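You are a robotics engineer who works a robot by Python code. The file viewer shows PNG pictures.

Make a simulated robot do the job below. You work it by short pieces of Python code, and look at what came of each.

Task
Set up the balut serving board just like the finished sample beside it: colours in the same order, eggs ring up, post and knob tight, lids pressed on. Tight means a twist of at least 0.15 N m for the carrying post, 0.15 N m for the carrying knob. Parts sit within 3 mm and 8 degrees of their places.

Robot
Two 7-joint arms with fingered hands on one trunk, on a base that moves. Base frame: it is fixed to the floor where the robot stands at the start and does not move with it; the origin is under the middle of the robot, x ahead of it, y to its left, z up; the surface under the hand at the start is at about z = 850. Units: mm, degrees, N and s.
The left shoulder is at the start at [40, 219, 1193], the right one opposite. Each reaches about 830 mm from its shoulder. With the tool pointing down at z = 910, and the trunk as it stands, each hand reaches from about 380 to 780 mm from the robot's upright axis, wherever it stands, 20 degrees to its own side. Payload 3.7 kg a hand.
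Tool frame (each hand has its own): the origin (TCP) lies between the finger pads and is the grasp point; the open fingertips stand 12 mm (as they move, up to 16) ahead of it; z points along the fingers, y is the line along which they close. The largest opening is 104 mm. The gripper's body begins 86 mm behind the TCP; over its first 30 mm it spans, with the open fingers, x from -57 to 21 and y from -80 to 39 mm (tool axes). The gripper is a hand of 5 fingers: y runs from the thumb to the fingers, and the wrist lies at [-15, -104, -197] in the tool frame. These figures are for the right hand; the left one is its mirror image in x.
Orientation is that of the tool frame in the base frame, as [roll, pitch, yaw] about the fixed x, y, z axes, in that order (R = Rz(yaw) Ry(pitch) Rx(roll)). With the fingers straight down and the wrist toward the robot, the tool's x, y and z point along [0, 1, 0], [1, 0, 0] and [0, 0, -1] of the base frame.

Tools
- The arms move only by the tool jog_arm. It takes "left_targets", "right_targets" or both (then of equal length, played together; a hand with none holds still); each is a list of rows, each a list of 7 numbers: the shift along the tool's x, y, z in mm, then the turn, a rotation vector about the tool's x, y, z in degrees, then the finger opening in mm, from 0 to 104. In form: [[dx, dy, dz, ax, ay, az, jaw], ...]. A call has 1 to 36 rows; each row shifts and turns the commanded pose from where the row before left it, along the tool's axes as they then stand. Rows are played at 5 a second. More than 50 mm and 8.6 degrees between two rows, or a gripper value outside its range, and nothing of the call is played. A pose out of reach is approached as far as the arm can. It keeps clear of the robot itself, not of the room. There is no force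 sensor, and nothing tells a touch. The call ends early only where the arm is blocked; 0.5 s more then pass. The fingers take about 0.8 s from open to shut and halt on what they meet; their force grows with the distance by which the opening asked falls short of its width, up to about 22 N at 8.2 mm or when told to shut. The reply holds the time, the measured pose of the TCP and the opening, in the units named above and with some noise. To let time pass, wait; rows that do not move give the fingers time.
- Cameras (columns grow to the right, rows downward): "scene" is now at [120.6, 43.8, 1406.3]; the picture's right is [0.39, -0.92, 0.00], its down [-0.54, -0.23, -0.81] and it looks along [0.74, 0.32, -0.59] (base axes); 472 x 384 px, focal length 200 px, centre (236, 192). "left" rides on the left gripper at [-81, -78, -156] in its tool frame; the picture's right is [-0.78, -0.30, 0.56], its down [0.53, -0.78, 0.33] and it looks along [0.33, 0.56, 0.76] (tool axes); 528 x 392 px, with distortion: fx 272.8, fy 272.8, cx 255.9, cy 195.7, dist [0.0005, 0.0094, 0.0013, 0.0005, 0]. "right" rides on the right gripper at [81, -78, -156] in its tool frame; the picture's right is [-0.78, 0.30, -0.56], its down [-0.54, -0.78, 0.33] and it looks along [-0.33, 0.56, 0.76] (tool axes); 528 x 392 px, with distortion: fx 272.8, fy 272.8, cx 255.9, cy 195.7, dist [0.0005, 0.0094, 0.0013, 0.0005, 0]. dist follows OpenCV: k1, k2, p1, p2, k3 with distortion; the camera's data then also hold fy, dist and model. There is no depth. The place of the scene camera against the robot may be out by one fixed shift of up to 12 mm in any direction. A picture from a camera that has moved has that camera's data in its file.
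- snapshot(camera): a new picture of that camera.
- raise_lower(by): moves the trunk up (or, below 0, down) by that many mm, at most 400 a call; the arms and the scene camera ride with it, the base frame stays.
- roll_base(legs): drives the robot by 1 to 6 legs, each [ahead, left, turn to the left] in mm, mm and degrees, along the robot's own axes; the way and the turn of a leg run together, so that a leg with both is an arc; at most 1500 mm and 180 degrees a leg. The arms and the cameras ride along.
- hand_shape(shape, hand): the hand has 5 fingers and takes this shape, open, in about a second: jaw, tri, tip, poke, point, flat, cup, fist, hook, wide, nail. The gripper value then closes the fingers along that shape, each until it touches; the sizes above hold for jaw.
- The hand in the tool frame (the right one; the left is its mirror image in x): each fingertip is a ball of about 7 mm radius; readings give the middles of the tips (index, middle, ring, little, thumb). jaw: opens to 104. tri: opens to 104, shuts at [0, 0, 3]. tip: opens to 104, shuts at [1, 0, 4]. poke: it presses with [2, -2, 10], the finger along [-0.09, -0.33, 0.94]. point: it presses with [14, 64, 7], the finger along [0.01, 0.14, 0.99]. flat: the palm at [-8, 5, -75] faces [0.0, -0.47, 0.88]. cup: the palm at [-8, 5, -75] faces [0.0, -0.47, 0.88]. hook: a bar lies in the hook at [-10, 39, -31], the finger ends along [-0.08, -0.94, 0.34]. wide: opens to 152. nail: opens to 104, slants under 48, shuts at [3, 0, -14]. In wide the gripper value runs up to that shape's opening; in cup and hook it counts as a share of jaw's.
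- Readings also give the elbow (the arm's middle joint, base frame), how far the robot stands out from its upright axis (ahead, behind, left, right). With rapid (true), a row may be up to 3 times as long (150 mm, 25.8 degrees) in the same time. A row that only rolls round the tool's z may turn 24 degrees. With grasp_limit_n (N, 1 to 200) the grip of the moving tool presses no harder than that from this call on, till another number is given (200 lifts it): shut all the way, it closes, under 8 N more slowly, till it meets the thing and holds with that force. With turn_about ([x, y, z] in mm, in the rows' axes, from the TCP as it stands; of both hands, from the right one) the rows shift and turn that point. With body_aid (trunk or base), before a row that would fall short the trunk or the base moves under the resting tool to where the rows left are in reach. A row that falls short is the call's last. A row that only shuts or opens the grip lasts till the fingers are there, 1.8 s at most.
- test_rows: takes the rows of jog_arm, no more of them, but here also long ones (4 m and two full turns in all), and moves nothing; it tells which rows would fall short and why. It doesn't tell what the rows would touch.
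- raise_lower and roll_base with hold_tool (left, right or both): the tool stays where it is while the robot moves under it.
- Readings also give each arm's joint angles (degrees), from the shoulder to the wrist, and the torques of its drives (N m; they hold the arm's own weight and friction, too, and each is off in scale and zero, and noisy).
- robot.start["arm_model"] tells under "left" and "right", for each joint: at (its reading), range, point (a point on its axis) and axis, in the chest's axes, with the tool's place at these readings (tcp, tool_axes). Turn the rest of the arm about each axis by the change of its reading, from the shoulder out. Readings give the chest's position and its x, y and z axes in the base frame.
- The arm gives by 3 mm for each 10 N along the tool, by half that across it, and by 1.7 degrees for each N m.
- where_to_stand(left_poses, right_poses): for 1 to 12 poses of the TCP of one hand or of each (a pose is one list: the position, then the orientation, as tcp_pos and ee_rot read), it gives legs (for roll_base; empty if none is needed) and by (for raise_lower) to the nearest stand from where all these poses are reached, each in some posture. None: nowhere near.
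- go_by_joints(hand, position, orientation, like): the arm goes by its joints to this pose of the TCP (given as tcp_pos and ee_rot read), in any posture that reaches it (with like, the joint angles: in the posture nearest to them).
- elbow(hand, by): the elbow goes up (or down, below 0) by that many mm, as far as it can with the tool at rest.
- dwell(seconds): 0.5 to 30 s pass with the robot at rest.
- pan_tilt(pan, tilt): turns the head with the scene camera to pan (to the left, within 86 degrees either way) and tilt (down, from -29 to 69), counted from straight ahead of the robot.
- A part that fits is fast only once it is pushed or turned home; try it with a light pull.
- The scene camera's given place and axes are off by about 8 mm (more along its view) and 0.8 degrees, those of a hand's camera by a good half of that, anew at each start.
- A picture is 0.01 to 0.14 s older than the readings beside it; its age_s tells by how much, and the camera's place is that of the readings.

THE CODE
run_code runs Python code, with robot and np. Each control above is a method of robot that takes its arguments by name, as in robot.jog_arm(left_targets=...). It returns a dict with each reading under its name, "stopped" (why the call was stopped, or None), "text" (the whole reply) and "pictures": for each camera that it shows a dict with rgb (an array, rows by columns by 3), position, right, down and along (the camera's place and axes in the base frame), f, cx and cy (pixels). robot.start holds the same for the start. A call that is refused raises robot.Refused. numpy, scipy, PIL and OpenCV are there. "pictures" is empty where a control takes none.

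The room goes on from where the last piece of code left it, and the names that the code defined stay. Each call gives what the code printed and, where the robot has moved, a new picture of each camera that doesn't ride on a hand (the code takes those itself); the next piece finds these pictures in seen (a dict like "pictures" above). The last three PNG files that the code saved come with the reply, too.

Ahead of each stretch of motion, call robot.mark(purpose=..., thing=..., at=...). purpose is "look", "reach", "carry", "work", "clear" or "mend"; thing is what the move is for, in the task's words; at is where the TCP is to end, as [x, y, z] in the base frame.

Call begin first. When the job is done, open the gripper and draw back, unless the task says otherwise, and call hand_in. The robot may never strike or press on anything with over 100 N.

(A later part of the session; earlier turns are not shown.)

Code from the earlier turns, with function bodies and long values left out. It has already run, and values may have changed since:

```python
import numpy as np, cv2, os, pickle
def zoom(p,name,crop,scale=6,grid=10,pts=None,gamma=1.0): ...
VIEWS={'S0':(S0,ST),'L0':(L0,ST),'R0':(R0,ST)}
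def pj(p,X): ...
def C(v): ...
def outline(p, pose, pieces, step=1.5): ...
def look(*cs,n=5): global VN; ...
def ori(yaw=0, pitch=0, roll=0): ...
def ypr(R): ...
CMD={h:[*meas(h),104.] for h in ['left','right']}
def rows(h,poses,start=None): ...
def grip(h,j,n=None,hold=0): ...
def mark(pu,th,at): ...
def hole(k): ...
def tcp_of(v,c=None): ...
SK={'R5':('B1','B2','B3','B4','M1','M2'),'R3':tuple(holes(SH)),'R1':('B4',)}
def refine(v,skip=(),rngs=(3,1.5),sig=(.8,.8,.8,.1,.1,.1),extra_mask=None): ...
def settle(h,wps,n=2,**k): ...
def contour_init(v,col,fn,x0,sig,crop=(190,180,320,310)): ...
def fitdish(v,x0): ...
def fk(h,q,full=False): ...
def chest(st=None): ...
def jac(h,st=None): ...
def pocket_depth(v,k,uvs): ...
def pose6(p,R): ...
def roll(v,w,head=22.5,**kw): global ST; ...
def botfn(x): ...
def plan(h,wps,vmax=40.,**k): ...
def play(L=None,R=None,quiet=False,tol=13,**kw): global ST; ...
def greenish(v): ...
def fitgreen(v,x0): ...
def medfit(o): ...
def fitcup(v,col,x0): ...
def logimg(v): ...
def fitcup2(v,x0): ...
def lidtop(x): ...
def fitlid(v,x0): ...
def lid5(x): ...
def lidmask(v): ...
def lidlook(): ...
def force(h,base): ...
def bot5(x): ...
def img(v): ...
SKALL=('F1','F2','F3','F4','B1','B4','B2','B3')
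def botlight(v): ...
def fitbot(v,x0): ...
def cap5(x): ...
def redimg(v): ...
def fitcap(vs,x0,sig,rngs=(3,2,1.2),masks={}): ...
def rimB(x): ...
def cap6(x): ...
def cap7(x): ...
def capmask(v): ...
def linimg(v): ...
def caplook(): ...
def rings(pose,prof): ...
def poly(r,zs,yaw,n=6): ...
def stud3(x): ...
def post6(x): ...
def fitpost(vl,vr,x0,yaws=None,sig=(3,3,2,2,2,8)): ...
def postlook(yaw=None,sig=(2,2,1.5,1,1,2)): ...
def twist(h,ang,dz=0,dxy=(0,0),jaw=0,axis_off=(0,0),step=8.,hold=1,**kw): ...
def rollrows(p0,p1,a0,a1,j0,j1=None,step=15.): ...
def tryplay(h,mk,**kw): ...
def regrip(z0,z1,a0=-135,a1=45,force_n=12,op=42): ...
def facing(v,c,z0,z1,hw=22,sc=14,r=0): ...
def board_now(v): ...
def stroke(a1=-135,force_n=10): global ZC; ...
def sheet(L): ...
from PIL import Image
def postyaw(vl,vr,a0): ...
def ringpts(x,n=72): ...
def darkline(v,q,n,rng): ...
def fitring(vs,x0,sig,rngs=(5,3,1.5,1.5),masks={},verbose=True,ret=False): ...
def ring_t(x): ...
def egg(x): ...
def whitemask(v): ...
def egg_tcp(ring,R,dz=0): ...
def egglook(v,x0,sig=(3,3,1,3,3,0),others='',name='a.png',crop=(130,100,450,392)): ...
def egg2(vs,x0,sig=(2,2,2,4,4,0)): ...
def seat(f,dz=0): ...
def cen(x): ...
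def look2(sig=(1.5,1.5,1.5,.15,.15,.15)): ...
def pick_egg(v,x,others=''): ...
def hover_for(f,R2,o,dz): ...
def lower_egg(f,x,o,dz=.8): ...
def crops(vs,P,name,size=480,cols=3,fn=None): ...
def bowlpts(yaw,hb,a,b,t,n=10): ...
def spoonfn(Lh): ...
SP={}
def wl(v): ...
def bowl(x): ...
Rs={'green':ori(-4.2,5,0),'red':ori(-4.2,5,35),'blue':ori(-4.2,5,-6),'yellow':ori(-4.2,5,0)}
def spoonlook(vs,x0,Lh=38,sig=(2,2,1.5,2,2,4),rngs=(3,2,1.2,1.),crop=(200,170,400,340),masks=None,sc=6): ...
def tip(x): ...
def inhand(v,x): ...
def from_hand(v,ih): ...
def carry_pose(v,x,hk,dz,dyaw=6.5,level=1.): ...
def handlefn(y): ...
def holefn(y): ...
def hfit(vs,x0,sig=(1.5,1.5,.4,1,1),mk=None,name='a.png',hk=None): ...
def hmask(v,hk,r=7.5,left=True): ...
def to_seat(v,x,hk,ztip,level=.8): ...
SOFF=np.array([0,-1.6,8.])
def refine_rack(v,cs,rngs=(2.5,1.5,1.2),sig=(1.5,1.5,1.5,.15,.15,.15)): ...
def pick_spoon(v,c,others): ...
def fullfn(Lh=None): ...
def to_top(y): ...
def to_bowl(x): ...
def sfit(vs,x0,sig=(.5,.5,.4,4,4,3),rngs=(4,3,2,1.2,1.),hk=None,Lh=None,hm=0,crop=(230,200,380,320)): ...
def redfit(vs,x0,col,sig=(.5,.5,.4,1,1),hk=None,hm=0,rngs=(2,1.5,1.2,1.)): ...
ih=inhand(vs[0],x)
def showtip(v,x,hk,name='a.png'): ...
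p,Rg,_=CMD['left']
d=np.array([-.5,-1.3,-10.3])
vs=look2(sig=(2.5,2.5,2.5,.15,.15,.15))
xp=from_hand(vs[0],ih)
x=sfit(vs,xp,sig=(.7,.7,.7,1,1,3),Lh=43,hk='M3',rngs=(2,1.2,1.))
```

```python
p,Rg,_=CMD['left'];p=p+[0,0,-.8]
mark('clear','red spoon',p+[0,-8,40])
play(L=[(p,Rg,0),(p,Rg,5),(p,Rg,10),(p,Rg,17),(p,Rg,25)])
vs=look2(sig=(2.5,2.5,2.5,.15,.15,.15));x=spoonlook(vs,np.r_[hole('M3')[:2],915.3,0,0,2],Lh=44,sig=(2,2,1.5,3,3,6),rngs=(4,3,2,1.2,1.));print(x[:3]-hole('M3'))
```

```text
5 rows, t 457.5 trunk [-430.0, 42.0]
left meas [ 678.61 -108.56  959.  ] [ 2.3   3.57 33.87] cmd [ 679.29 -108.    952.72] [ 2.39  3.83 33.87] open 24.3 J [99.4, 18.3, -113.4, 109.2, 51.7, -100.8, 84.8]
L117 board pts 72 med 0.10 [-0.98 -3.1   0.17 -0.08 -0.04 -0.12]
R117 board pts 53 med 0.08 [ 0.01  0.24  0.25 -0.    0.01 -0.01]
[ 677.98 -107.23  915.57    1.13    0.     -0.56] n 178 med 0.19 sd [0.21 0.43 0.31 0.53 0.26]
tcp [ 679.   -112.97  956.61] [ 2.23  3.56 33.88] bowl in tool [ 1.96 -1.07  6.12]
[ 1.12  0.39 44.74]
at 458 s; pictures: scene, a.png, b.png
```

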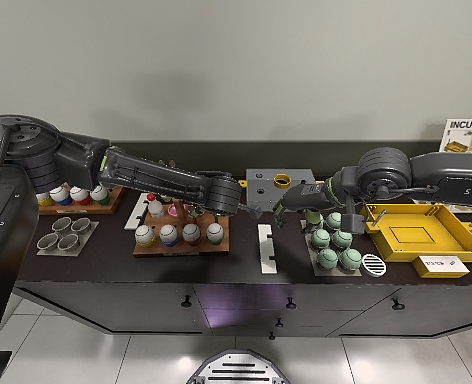

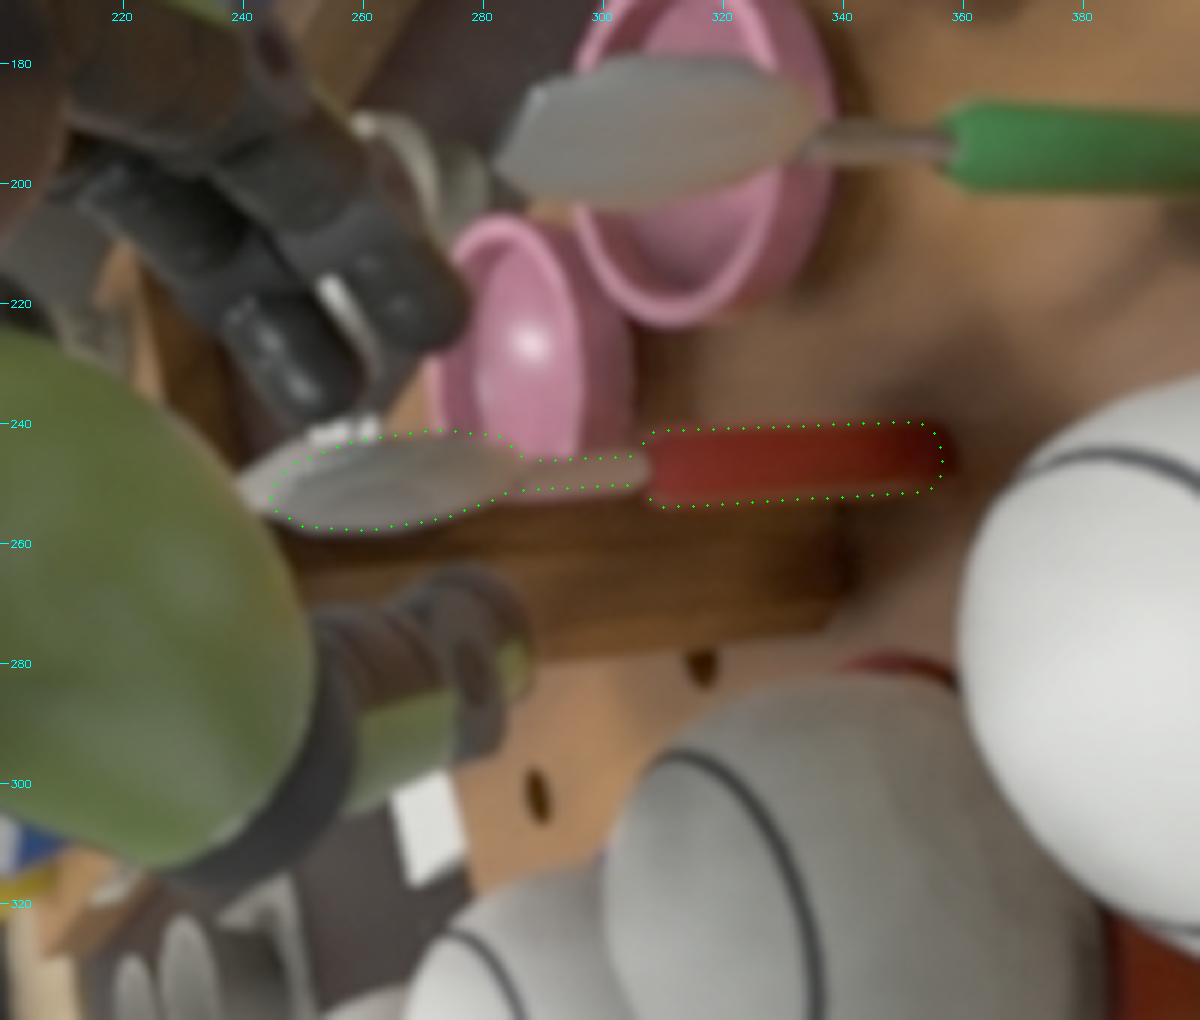

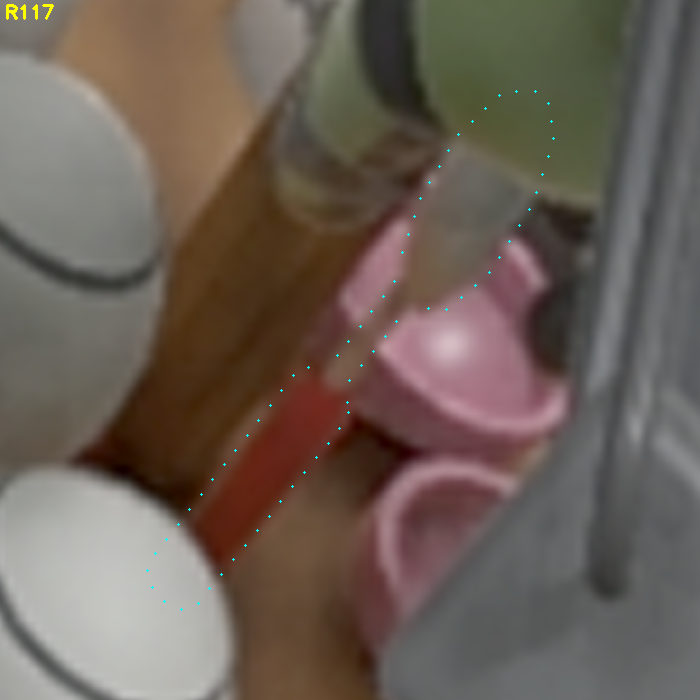

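```python
p,Rg,_=CMD['left']
c='blue';R1=Rs[c];h1=bowl(SP[c])-R1@SOFF+[-1,1,38]
mark('reach','blue spoon',h1)
Lp=plan('left',[(p+[0,-12,72],None,25,22),(np.array([770,-80,1048]),ori(0,5,18),25),(h1+[-35,-15,36],R1,24),(h1,R1,24,18)],rad=30)
r=robot.test_rows(left_targets=rows('left',Lp));print(len(Lp),r['text'][:100]);assert 'every row is in reach' in r['text']
print(np.array([a[0] for a in Lp[:9]]).round())
play(L=Lp+[Lp[-1]])
vs=look('left','right');v=vs[0];SK[vs[1]]=SKALL;refine(vs[1],SKALL)
refine_rack(v,['blue','yellow'],rngs=(6,4,2.5,1.5,1.2),sig=(2,2,2,.15,.15,.15));t,R=tcp_of(v);print(t,ypr(R))
zoom(VIEWS[v][0],'a.png',(200,150,480,392),4,grid=20,gamma=.7,pts=np.vstack([a for k in ('blue','yellow') for a,_ in outline(C(v),*spoonfn(38)(SP[k]),3)]))
zoom(VIEWS[vs[1]][0],'b.png',(160,0,400,160),5,grid=20,gamma=.65)
```

```text
16 every row is in reach
left fingertips at the last pose, as now bent (base frame): [[837.0, 378.0, 99
[[ 679. -109.  960.]
 [ 679. -112.  977.]
 [ 679. -115.  997.]
 [ 683. -116. 1014.]
 [ 695. -113. 1027.]
 [ 723. -101. 1036.]
 [ 756.  -85. 1044.]
 [ 785.  -63. 1045.]
 [ 809.  -36. 1040.]]
17 rows, t 461.8 trunk [-430.0, 42.0]
left meas [898.11  41.14 997.1 ] [-4.17  4.77 -6.32] cmd [899.23  41.56 992.92] [-4.2  5.  -6. ] open 24.4 J [89.9, 39.0, -91.6, 57.9, 83.9, -46.6, 19.6]
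R118 board pts 69 med 0.12 [ 0.41  0.52  0.28  0.04 -0.02 -0.02]
L118 rack pts 109 med 0.21 [-0.36 -0.39  0.05 -0.01 -0.02 -0.01]
[898.3   39.86 997.29] [-4.1   4.79 -6.31]
at 462 s; pictures: scene, a.png, b.png
```

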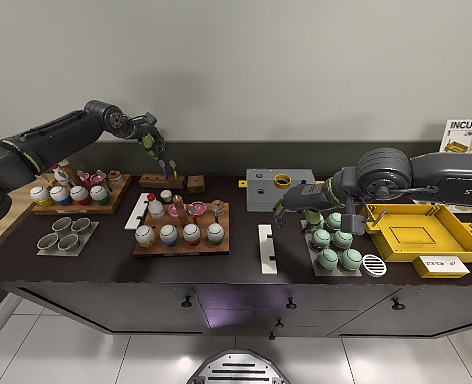

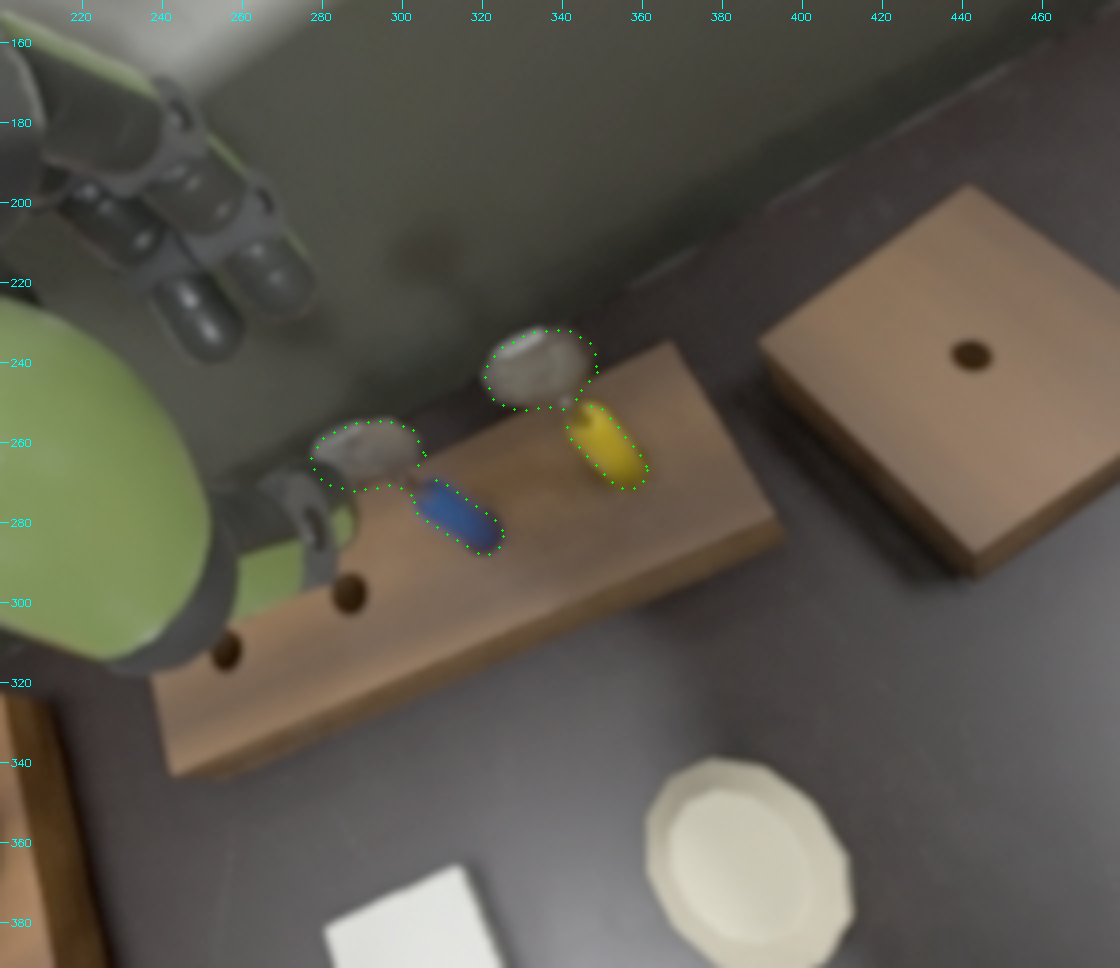

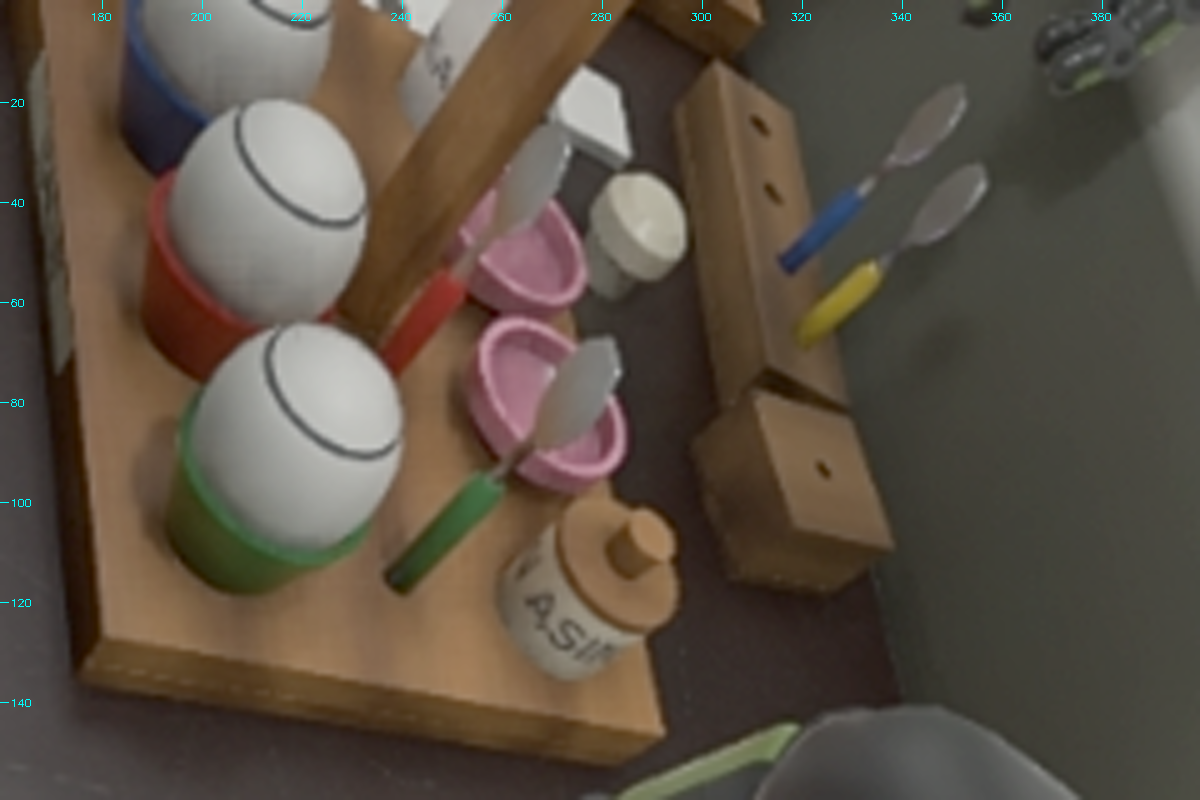

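```python
v0,o=pick_spoon(v,'blue',['yellow'])
if abs(o[0])<2.2 and abs(o[1]+1.6)<3 and abs(o[2]-8)<3.5:
    grip('left',0,4)
    t,R=tcp_of(v0);x0=to_top(np.r_[t+R@[o[0],-2,o[2]],0,0,-4.2]);ih=inhand(v0,x0)
    mark('carry','blue spoon',hole('M2')+[0,0,89.5])
    p=CMD['left'][0]
    settle('left',[(p+[0,0,24],None,None,8),(p+[-4,0,42],None,None,14)],n=1)
    vs=look('left','right');v=vs[0];SK[vs[1]]=SKALL;refine(vs[1],SKALL);refine_rack(v,['yellow'],rngs=(4,2.5,1.5,1.2),sig=(1,1,1,.1,.1,.1))
    x=sfit(vs,from_hand(v,ih));ih=inhand(v,x)
else: print('NOT GRIPPED')
```

```text
[901.19  42.31 950.55]
6 rows, t 463.1 trunk [-430.0, 42.0]
left meas [901.01  41.35 955.5 ] [-4.18  4.67 -6.32] cmd [901.19  42.31 950.55] [-4.2  5.  -6. ] open 24.4 J [86.7, 37.8, -94.0, 55.6, 84.9, -41.6, 18.9]
L119 rack pts 106 med 0.38 [-1.42 -0.57  0.94 -0.01  0.   -0.02]
bowl in tool [ 0.34 -2.47  8.32]
1 rows, t 464.8 trunk [-430.0, 42.0]
left meas [901.24  40.6  954.7 ] [-4.17  4.77 -6.32] cmd [901.19  42.31 950.55] [-4.2  5.  -6. ] open 0.1 J [86.8, 37.8, -94.1, 55.7, 84.8, -41.6, 19.0]
tips [[-8.7, 7.9, 5.5], [9.1, 7.1, 3.9], [23.7, -6.8, -60.0], [36.2, -7.8, -66.1], [0.7, -8.2, 4.3]]
7 rows, t 466.4 trunk [-430.0, 42.0]
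left meas [896.23  41.05 997.9 ] [-4.17  4.77 -6.32] cmd [897.19  42.31 992.55] [-4.2  5.  -6. ] open 0.1 J [90.6, 39.5, -92.7, 58.7, 84.3, -46.4, 20.1]
R120 board pts 69 med 0.11 [ 0.46  0.51  0.24  0.04 -0.02 -0.01]
L120 rack pts 55 med 0.15 [-0.01  0.09  0.17  0.    0.    0.  ]
[895.35  39.43 988.92   0.8   -1.04  -4.09] n 99 med 0.19 sd [0.36 0.28 0.36 0.21 0.26]
tcp [896.52  40.7  996.82] [-4.04  4.75 -6.31] bowl in tool [-0.49 -1.72  7.89]
at 466 s; pictures: scene, c.png, a.png, b.png
```

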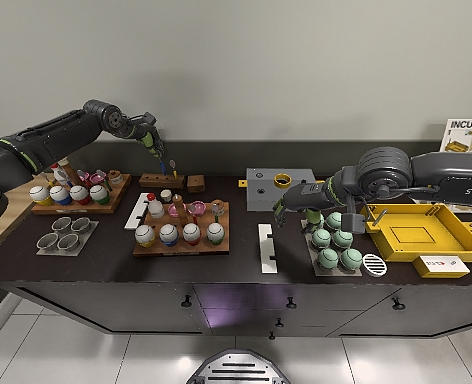

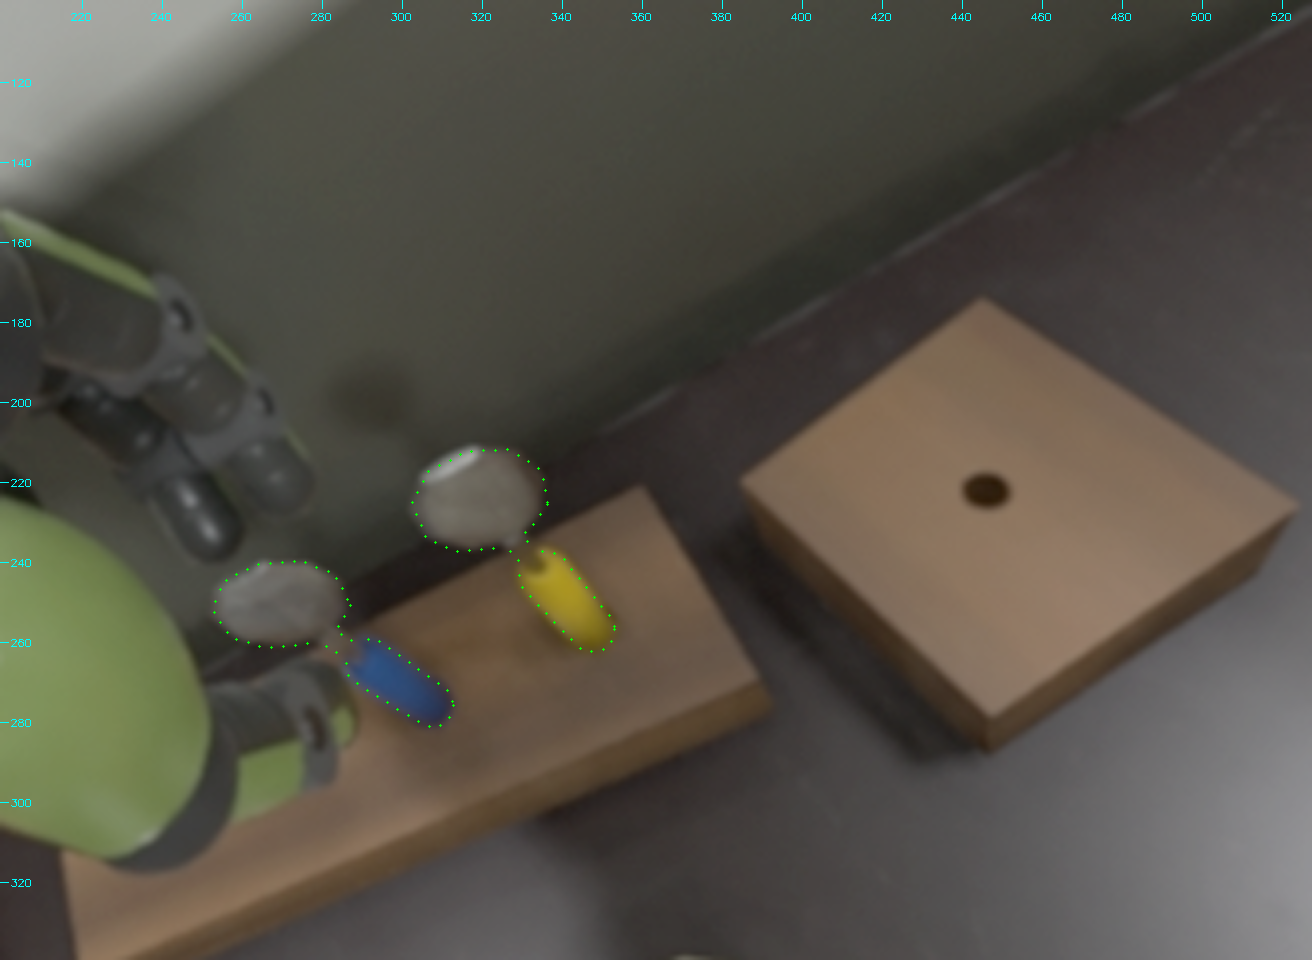

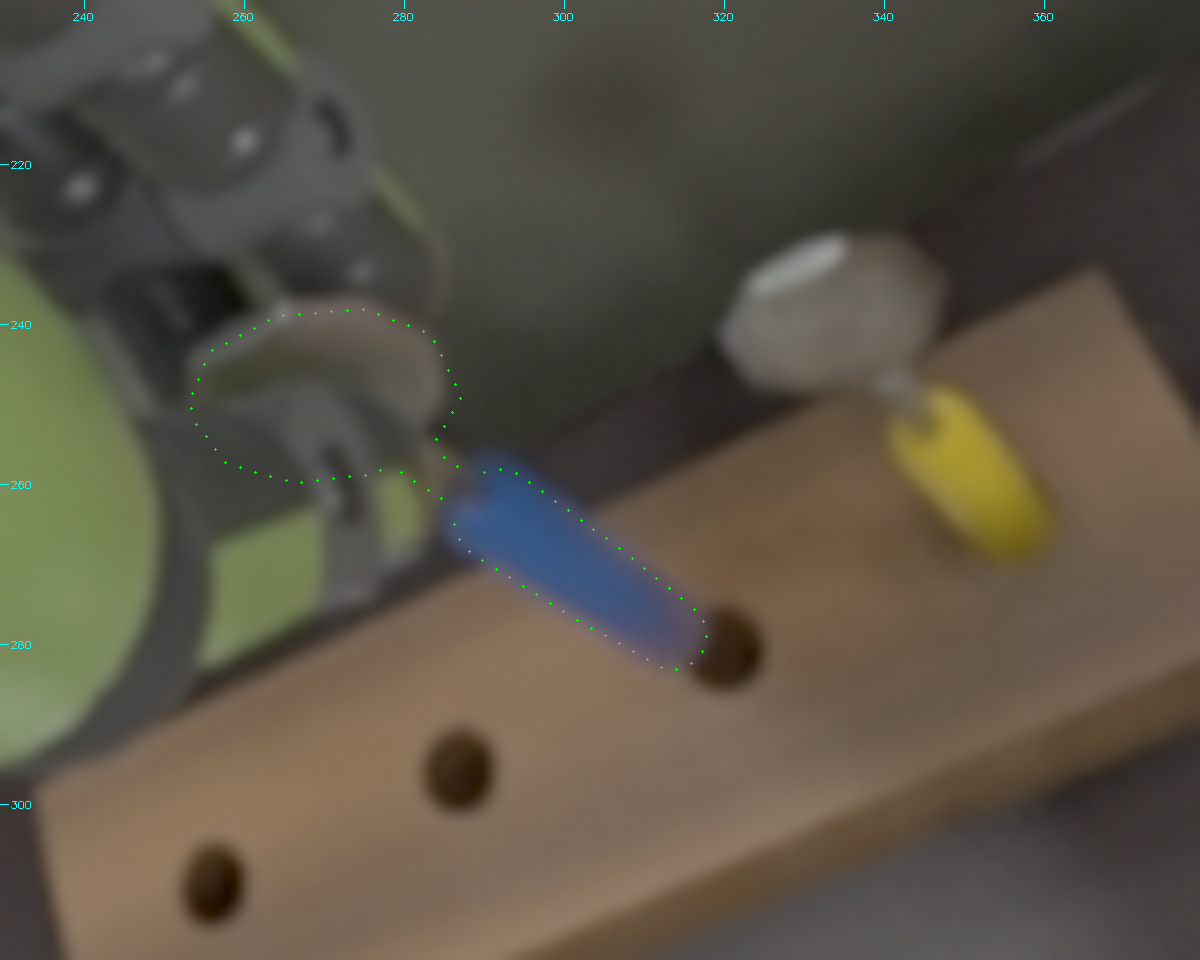

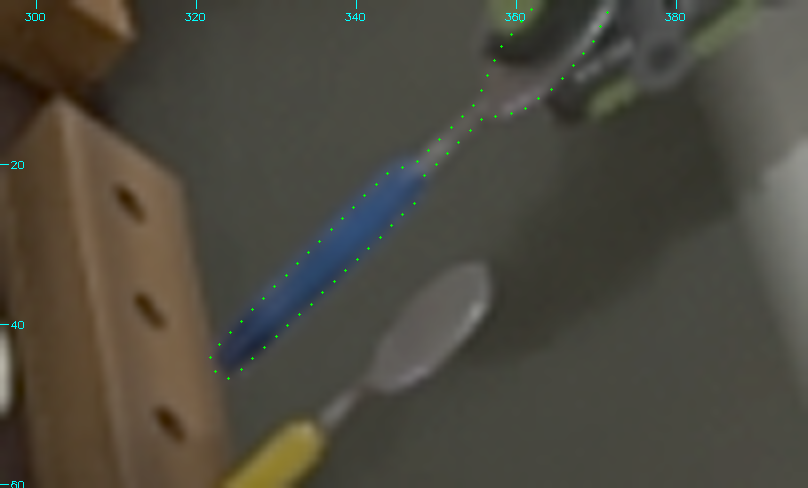

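```python
h2,R2=carry_pose(v,x,'M2',40);h2=h2+[0,4,-4];print(h2,ypr(R2))
p=CMD['left'][0]
Lp=plan('left',[(p+[-55,-30,35],None,None,30),(np.array([745,-34,1050]),R2,None,42),(h2+[6,0,36],R2,None,30),(h2,R2,None,14)])
r=robot.test_rows(left_targets=rows('left',Lp));print(len(Lp),r['text'][:100]);assert 'every row is in reach' in r['text']
play(L=Lp+[Lp[-1]])
vs=look2();xp=from_hand(vs[0],ih);print('pred',xp,tip(xp)-hole('M2'))
x=sfit(vs[:1],xp,sig=(.7,.7,.5,2,2,3),hk='M2',crop=(230,200,380,330),rngs=(2,1.5,1.2,1.))
x2=redfit(vs[:1],xp,'blue',hk='M2')
zoom(VIEWS[vs[1]][0],'b.png',(180,0,320,80),8,grid=20,gamma=.65,pts=np.vstack([a for a,_ in outline(C(vs[1]),*handlefn(x[:5]),2)]))
```

```text
[ 675.35  -36.14 1012.  ] [ 2.37  4.02 -6.87]
13 every row is in reach
left fingertips at the last pose, as now bent (base frame): [[649.0, 218.0, 10
14 rows, t 469.4 trunk [-430.0, 42.0]
left meas [ 674.39  -37.75 1014.9 ] [ 2.45  3.67 -7.01] cmd [ 675.35  -36.14 1012.  ] [ 2.37  4.02 -6.87] open 0.1 J [98.5, 61.5, -98.1, 124.5, 56.0, -66.6, 76.1]
L121 board pts 92 med 0.05 [-1.58 -0.54  0.55 -0.02  0.06  0.02]
R121 board pts 68 med 0.12 [ 0.47  0.69  0.44  0.01 -0.   -0.  ]
pred [673.29 -38.12 970.82   0.33   0.21   2.23] [-1.13  3.89 39.69]
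[ 673.28  -37.91 1007.95    0.19   -1.39    2.23] n 39 med 0.13 sd [0.53 0.45 0.5  0.3  0.37]
tcp [ 674.61  -36.86 1015.69] [ 2.32  3.57 -6.84] bowl in tool [-0.08 -1.85  7.7 ]
tip-hole [ 1.44  4.07 39.85] top [ -0.02   3.88 100.13]
[ 673.25  -38.05 1007.86   -0.44   -0.4 ] n 20 med 0.08 sd [0.37 0.32 0.39 0.45 0.52]
tip-hole [-0.27  2.86 39.73] top [ -0.7    3.32 100.03]
at 469 s; pictures: scene, a.png, c.png, b.png
```

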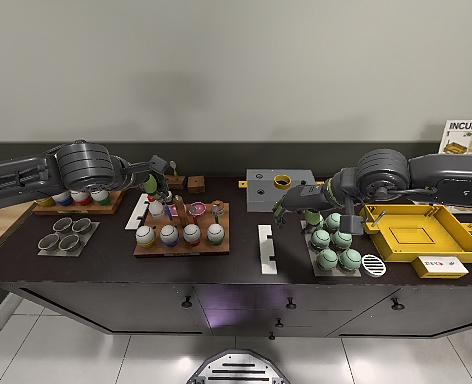

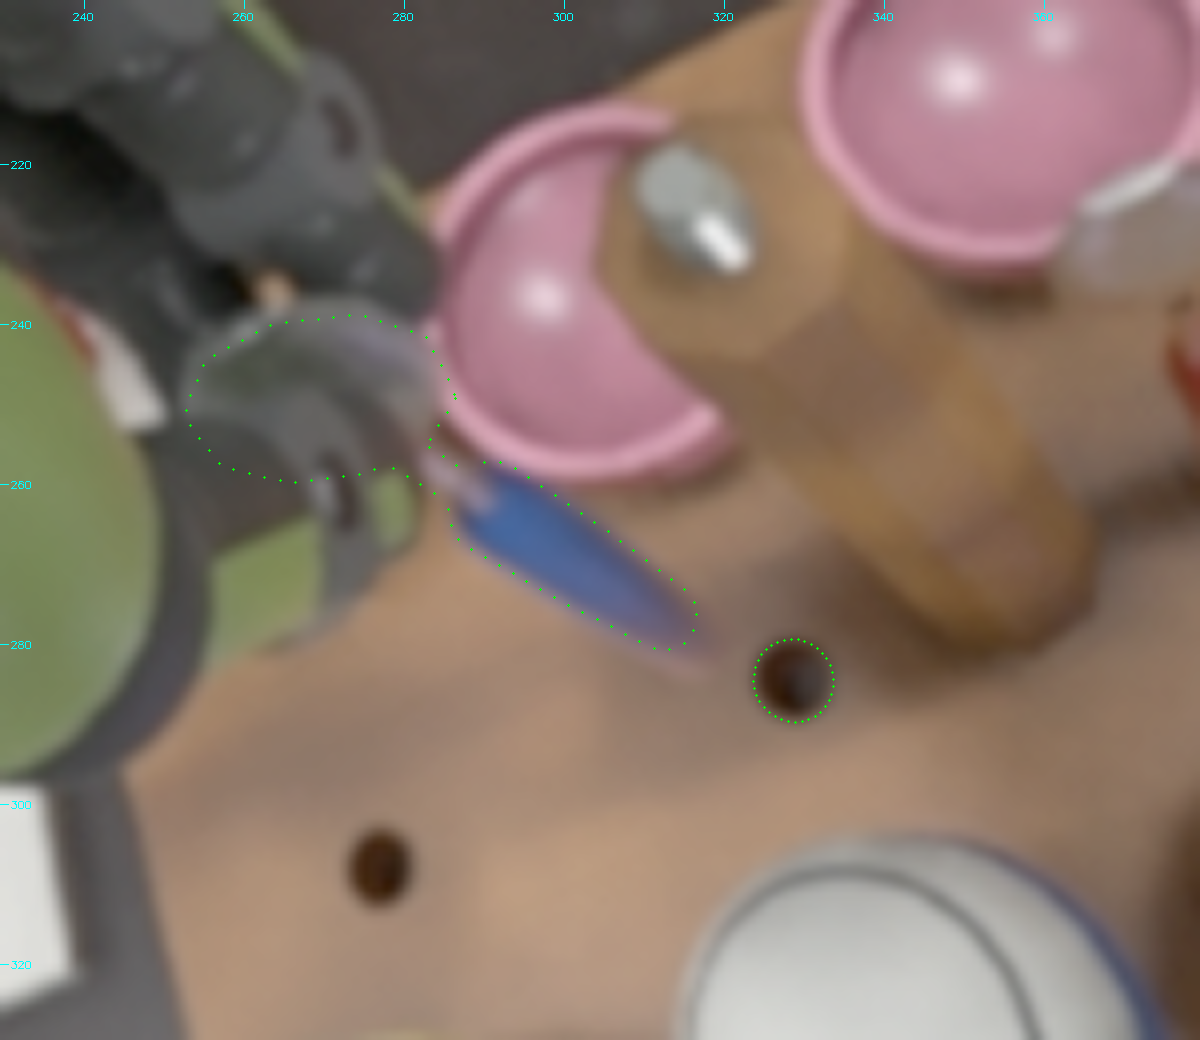

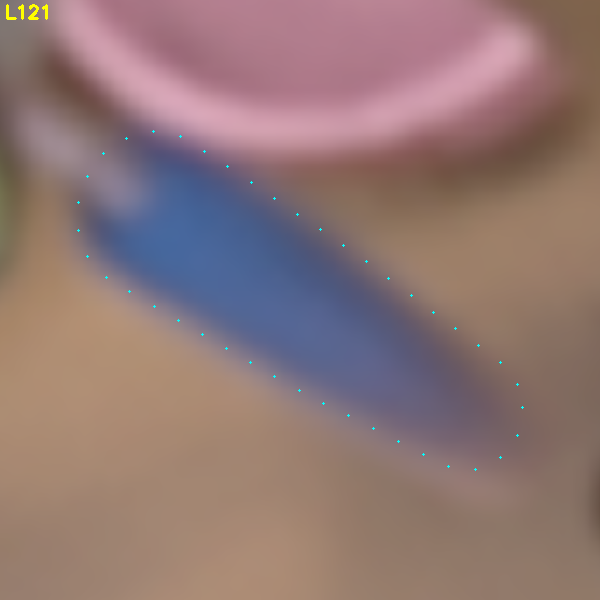

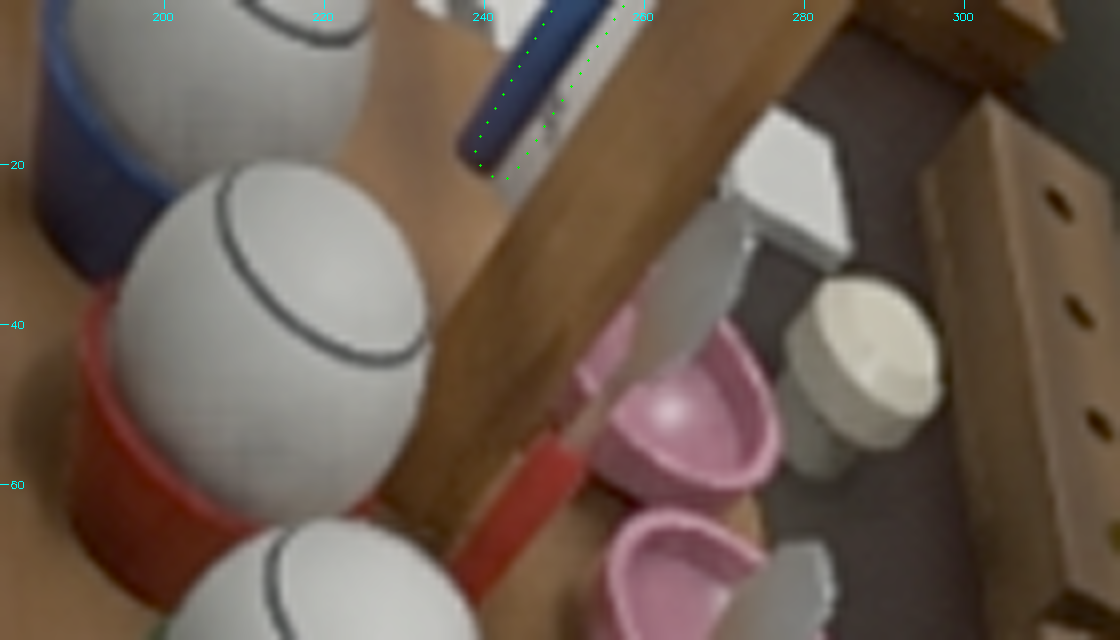

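```python
x2=redfit(vs[1:],xp,None,sig=(.4,.4,.4,1,1),hk='M2')
def overlay(vs,x,hk,name='a.png'):
    ims=[]
    for k in vs:
        q=pj(C(k),tip(x)[None])[0];hw=26 if k[0]=='L' else 18;c=q-([8,6] if k[0]=='L' else [-4,4]);sc=300/hw;A=np.array([[sc,0,300-sc*c[0]],[0,sc,300-sc*c[1]]])
        im=cv2.warpAffine((255*(VIEWS[k][0]['rgb']/255.)**.7).astype(np.uint8),A,(600,600),flags=cv2.INTER_CUBIC)
        for pts,col in ((np.vstack([a for a,_ in outline(C(k),*handlefn(x[:5]),1)]),(0,255,0)),(pj(C(k),rings(hole(hk),[(5.47,0)]))[::2],(0,255,255))):
            for a in pts@A[:,:2].T+A[:,2]: cv2.circle(im,(int(round(a[0])),int(round(a[1]))),1,col,-1)
        ims.append(im)
    Image.fromarray(np.hstack(ims)).save(name)
overlay(vs,xp,'M2','a.png');overlay(vs,x2,'M2','b.png')
```

```text
[ 673.24  -38.32 1007.7    -0.28    0.71] n 31 med 0.06 sd [0.33 0.38 0.37 0.45 0.32]
tip-hole [-2.17  2.86 39.58] top [-1.43  3.16 99.88]
at 469 s; pictures: c.png, a.png, b.png
```

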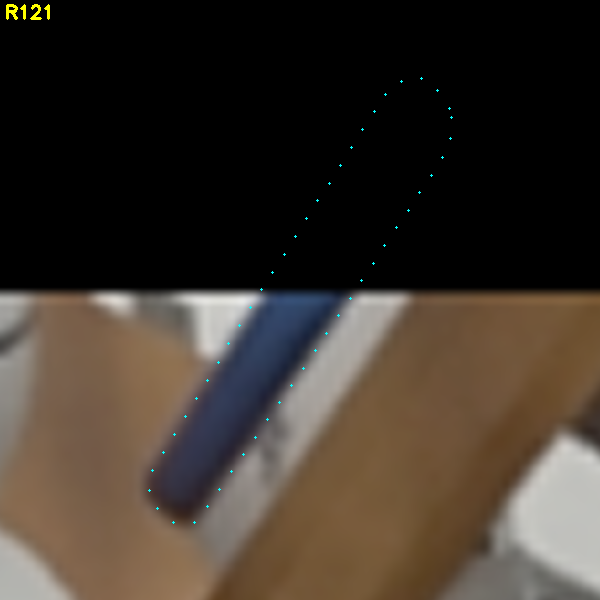

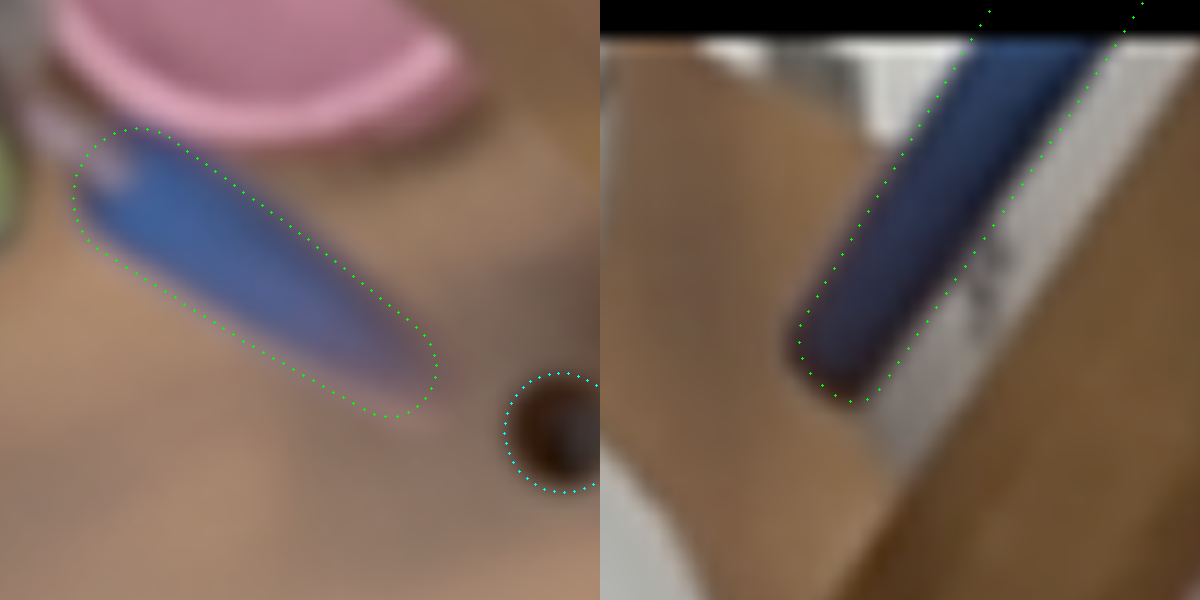

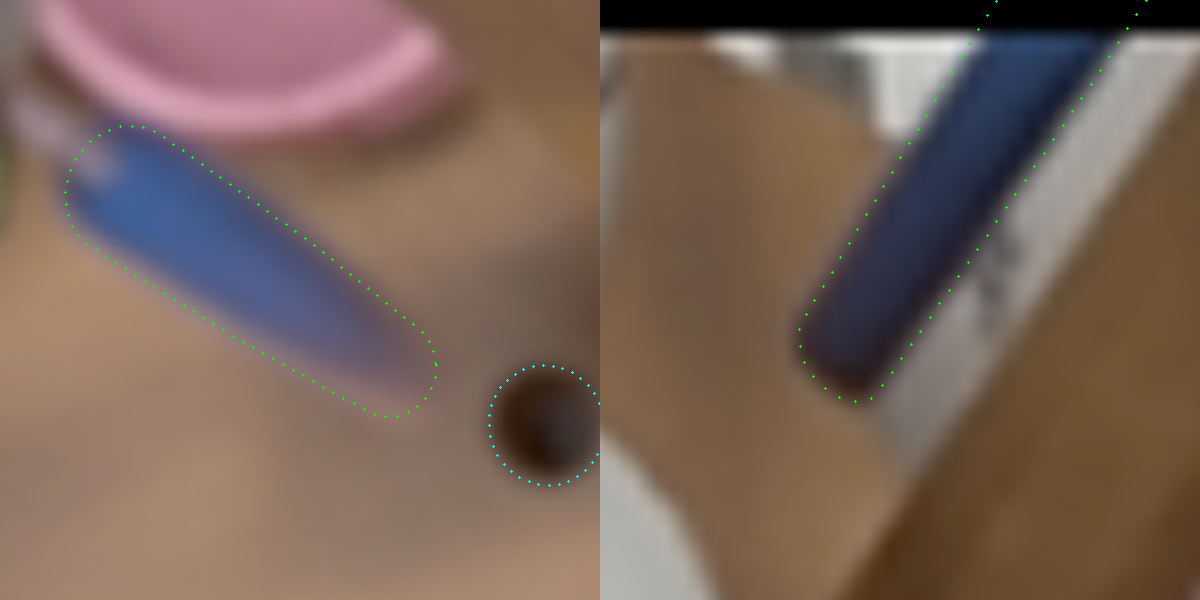

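```python
x=x2;ih=inhand(vs[0],x)
d=hole('M2')+[0,0,4.]-tip(x);p=CMD['left'][0];print(d)
settle('left',[(p+d*[1,.6,.6],None,None,14),(p+d,None,None,6)],n=1)
vs=look2();xp=from_hand(vs[0],ih);print('pred',xp,tip(xp)-hole('M2'))
x2=redfit(vs[1:],xp,None,sig=(.4,.4,.4,.7,.7),hk='M2',hm=7.5)
overlay(vs,xp,'M2','a.png');zoom(VIEWS[vs[0]][0],'b.png',(180,130,420,340),4,grid=20,gamma=.65)
```

```text
[  2.17  -2.86 -35.58]
6 rows, t 470.8 trunk [-430.0, 42.0]
left meas [675.18 -42.63 980.7 ] [ 2.35  3.67 -7.01] cmd [677.52 -39.   976.41] [ 2.37  4.02 -6.87] open 0.1 J [93.4, 60.3, -99.6, 124.0, 49.4, -64.3, 79.4]
L122 board pts 78 med 0.06 [ 0.36  0.1   0.08  0.04  0.03 -0.01]
R122 board pts 66 med 0.11 [ 0.61  0.77  0.27  0.02  0.   -0.02]
pred [674.27 -43.7  935.08  -0.36   0.69   2.19] [-0.67 -2.41  3.96]
[675.13 -43.45 972.43   0.11   0.39] n 51 med 0.24 sd [0.27 0.35 0.32 0.58 0.34]
tip-hole [ 0.26 -1.59  4.31] top [ 0.67 -1.71 64.61]
at 471 s; pictures: scene, c.png, a.png, b.png
```

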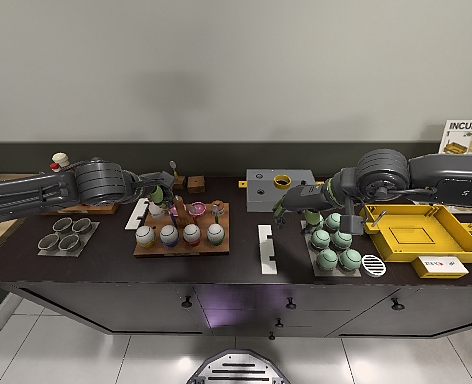

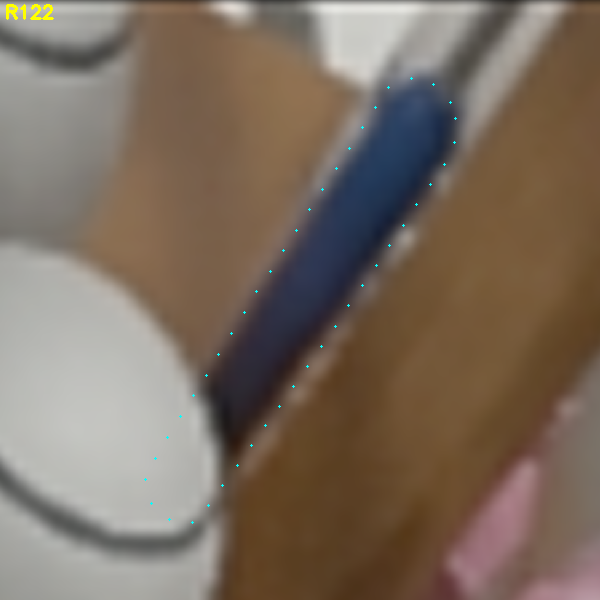

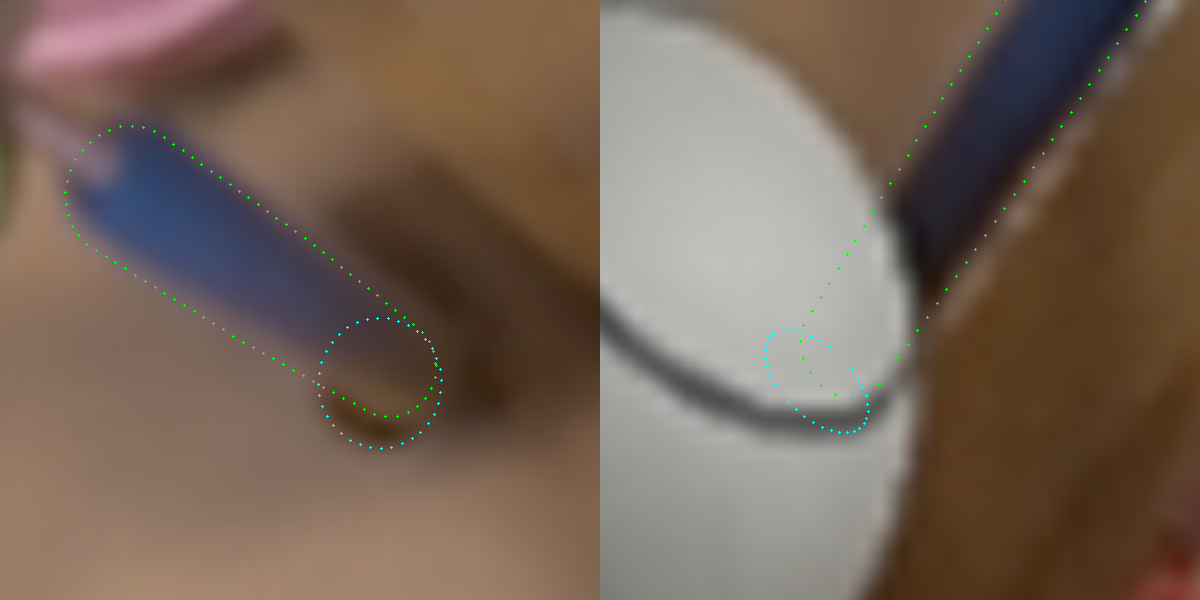

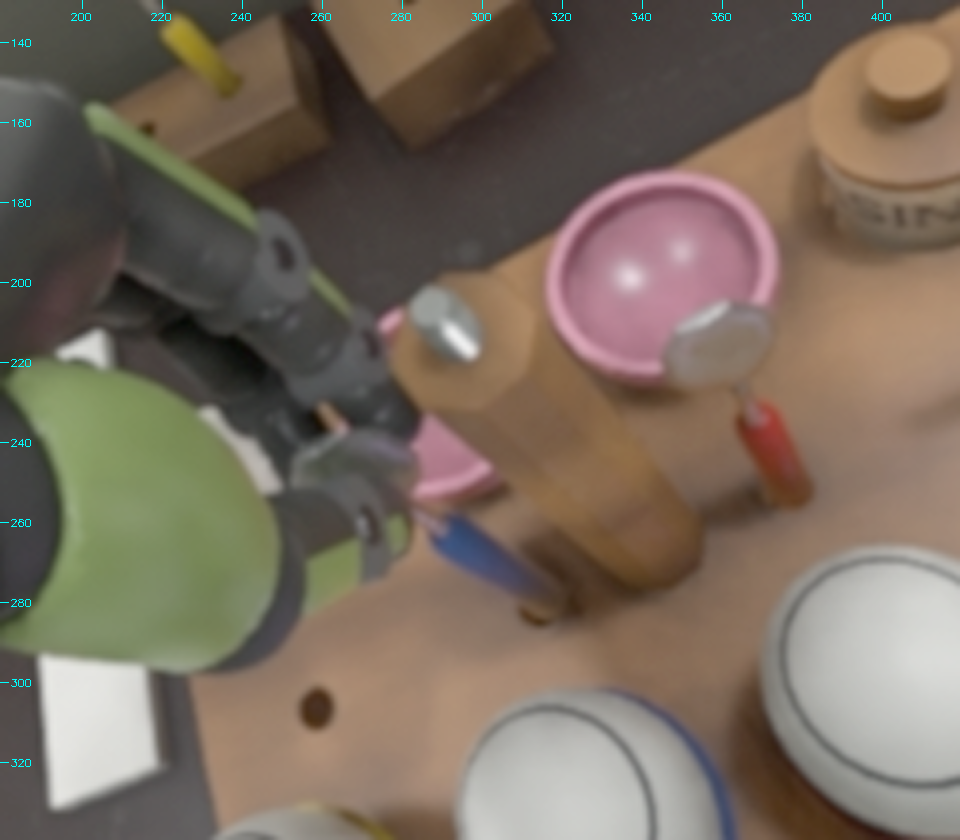

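```python
def feed(hk,ih,d0,tol=1.1):
    p,Rg,_=CMD['left']
    play(L=[(p+d0,Rg,0)]*2,quiet=True)
    vs=look2();xp=from_hand(vs[0],ih);e=tip(xp)-hole(hk);print('pred',e);overlay(vs,xp,hk,'c.png')
    if np.hypot(*e[:2])>tol: print('NOT FED');return vs,xp
    p=CMD['left'][0]-[e[0]*.5,e[1]*.5,0]
    play(L=[(p+[0,0,-z*(e[2]+5.5)],Rg,0) for z in (.25,.6,1,1)],quiet=True)
    vs=look2();xp=from_hand(vs[0],ih);print('pred',tip(xp)-hole(hk));overlay(vs,xp,hk,'a.png');return vs,xp
vs,xp=feed('M2',ih,np.array([.4,2.1,-1.8]))
```

```text
L123 board pts 77 med 0.05 [-0.89 -0.92  0.51  0.02  0.07 -0.12]
R123 board pts 65 med 0.11 [ 0.6   0.59  0.35  0.01 -0.   -0.01]
pred [-0.74  0.98  2.93]
NOT FED
at 471 s; pictures: scene, c.png
```

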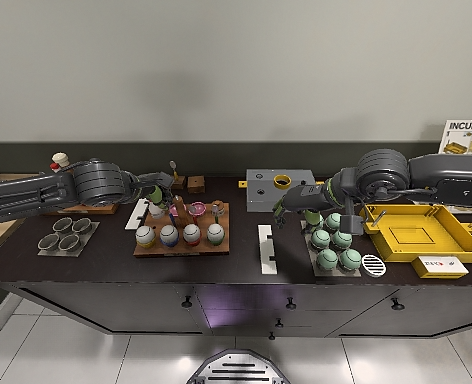

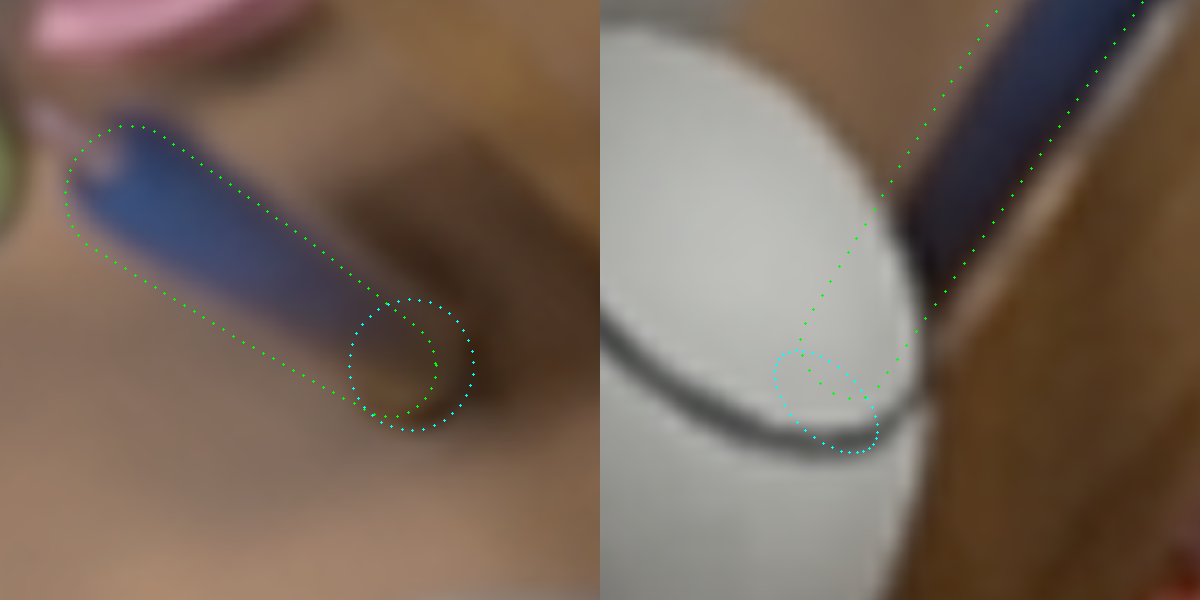

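```python
p,Rg,_=CMD['left'];p=p+[0,-.5,0]
play(L=[(p+[0,0,-z*9],Rg,0) for z in (.25,.6,1,1)],quiet=True)
vs=look2();xp=from_hand(vs[0],ih);print('pred',xp,tip(xp)-hole('M2'));overlay(vs,xp,'M2','a.png')
x2=redfit(vs[1:],xp,None,sig=(.4,.4,.6,.7,.7),hk='M2',hm=7.5)
```

```text
L124 board pts 75 med 0.06 [-1.22 -0.02  0.52  0.02  0.05 -0.08]
R124 board pts 64 med 0.12 [ 0.58  0.68  0.37  0.01 -0.   -0.01]
pred [675.23 -40.99 929.26  -0.35   0.26   2.28] [ 0.75  0.3  -1.87]
[675.93 -40.86 966.79  -0.03   0.01] n 46 med 0.26 sd [0.27 0.35 0.39 0.59 0.37]
tip-hole [ 1.71  0.76 -1.33] top [ 1.72  0.79 58.97]
at 473 s; pictures: scene, a.png, c.png
```

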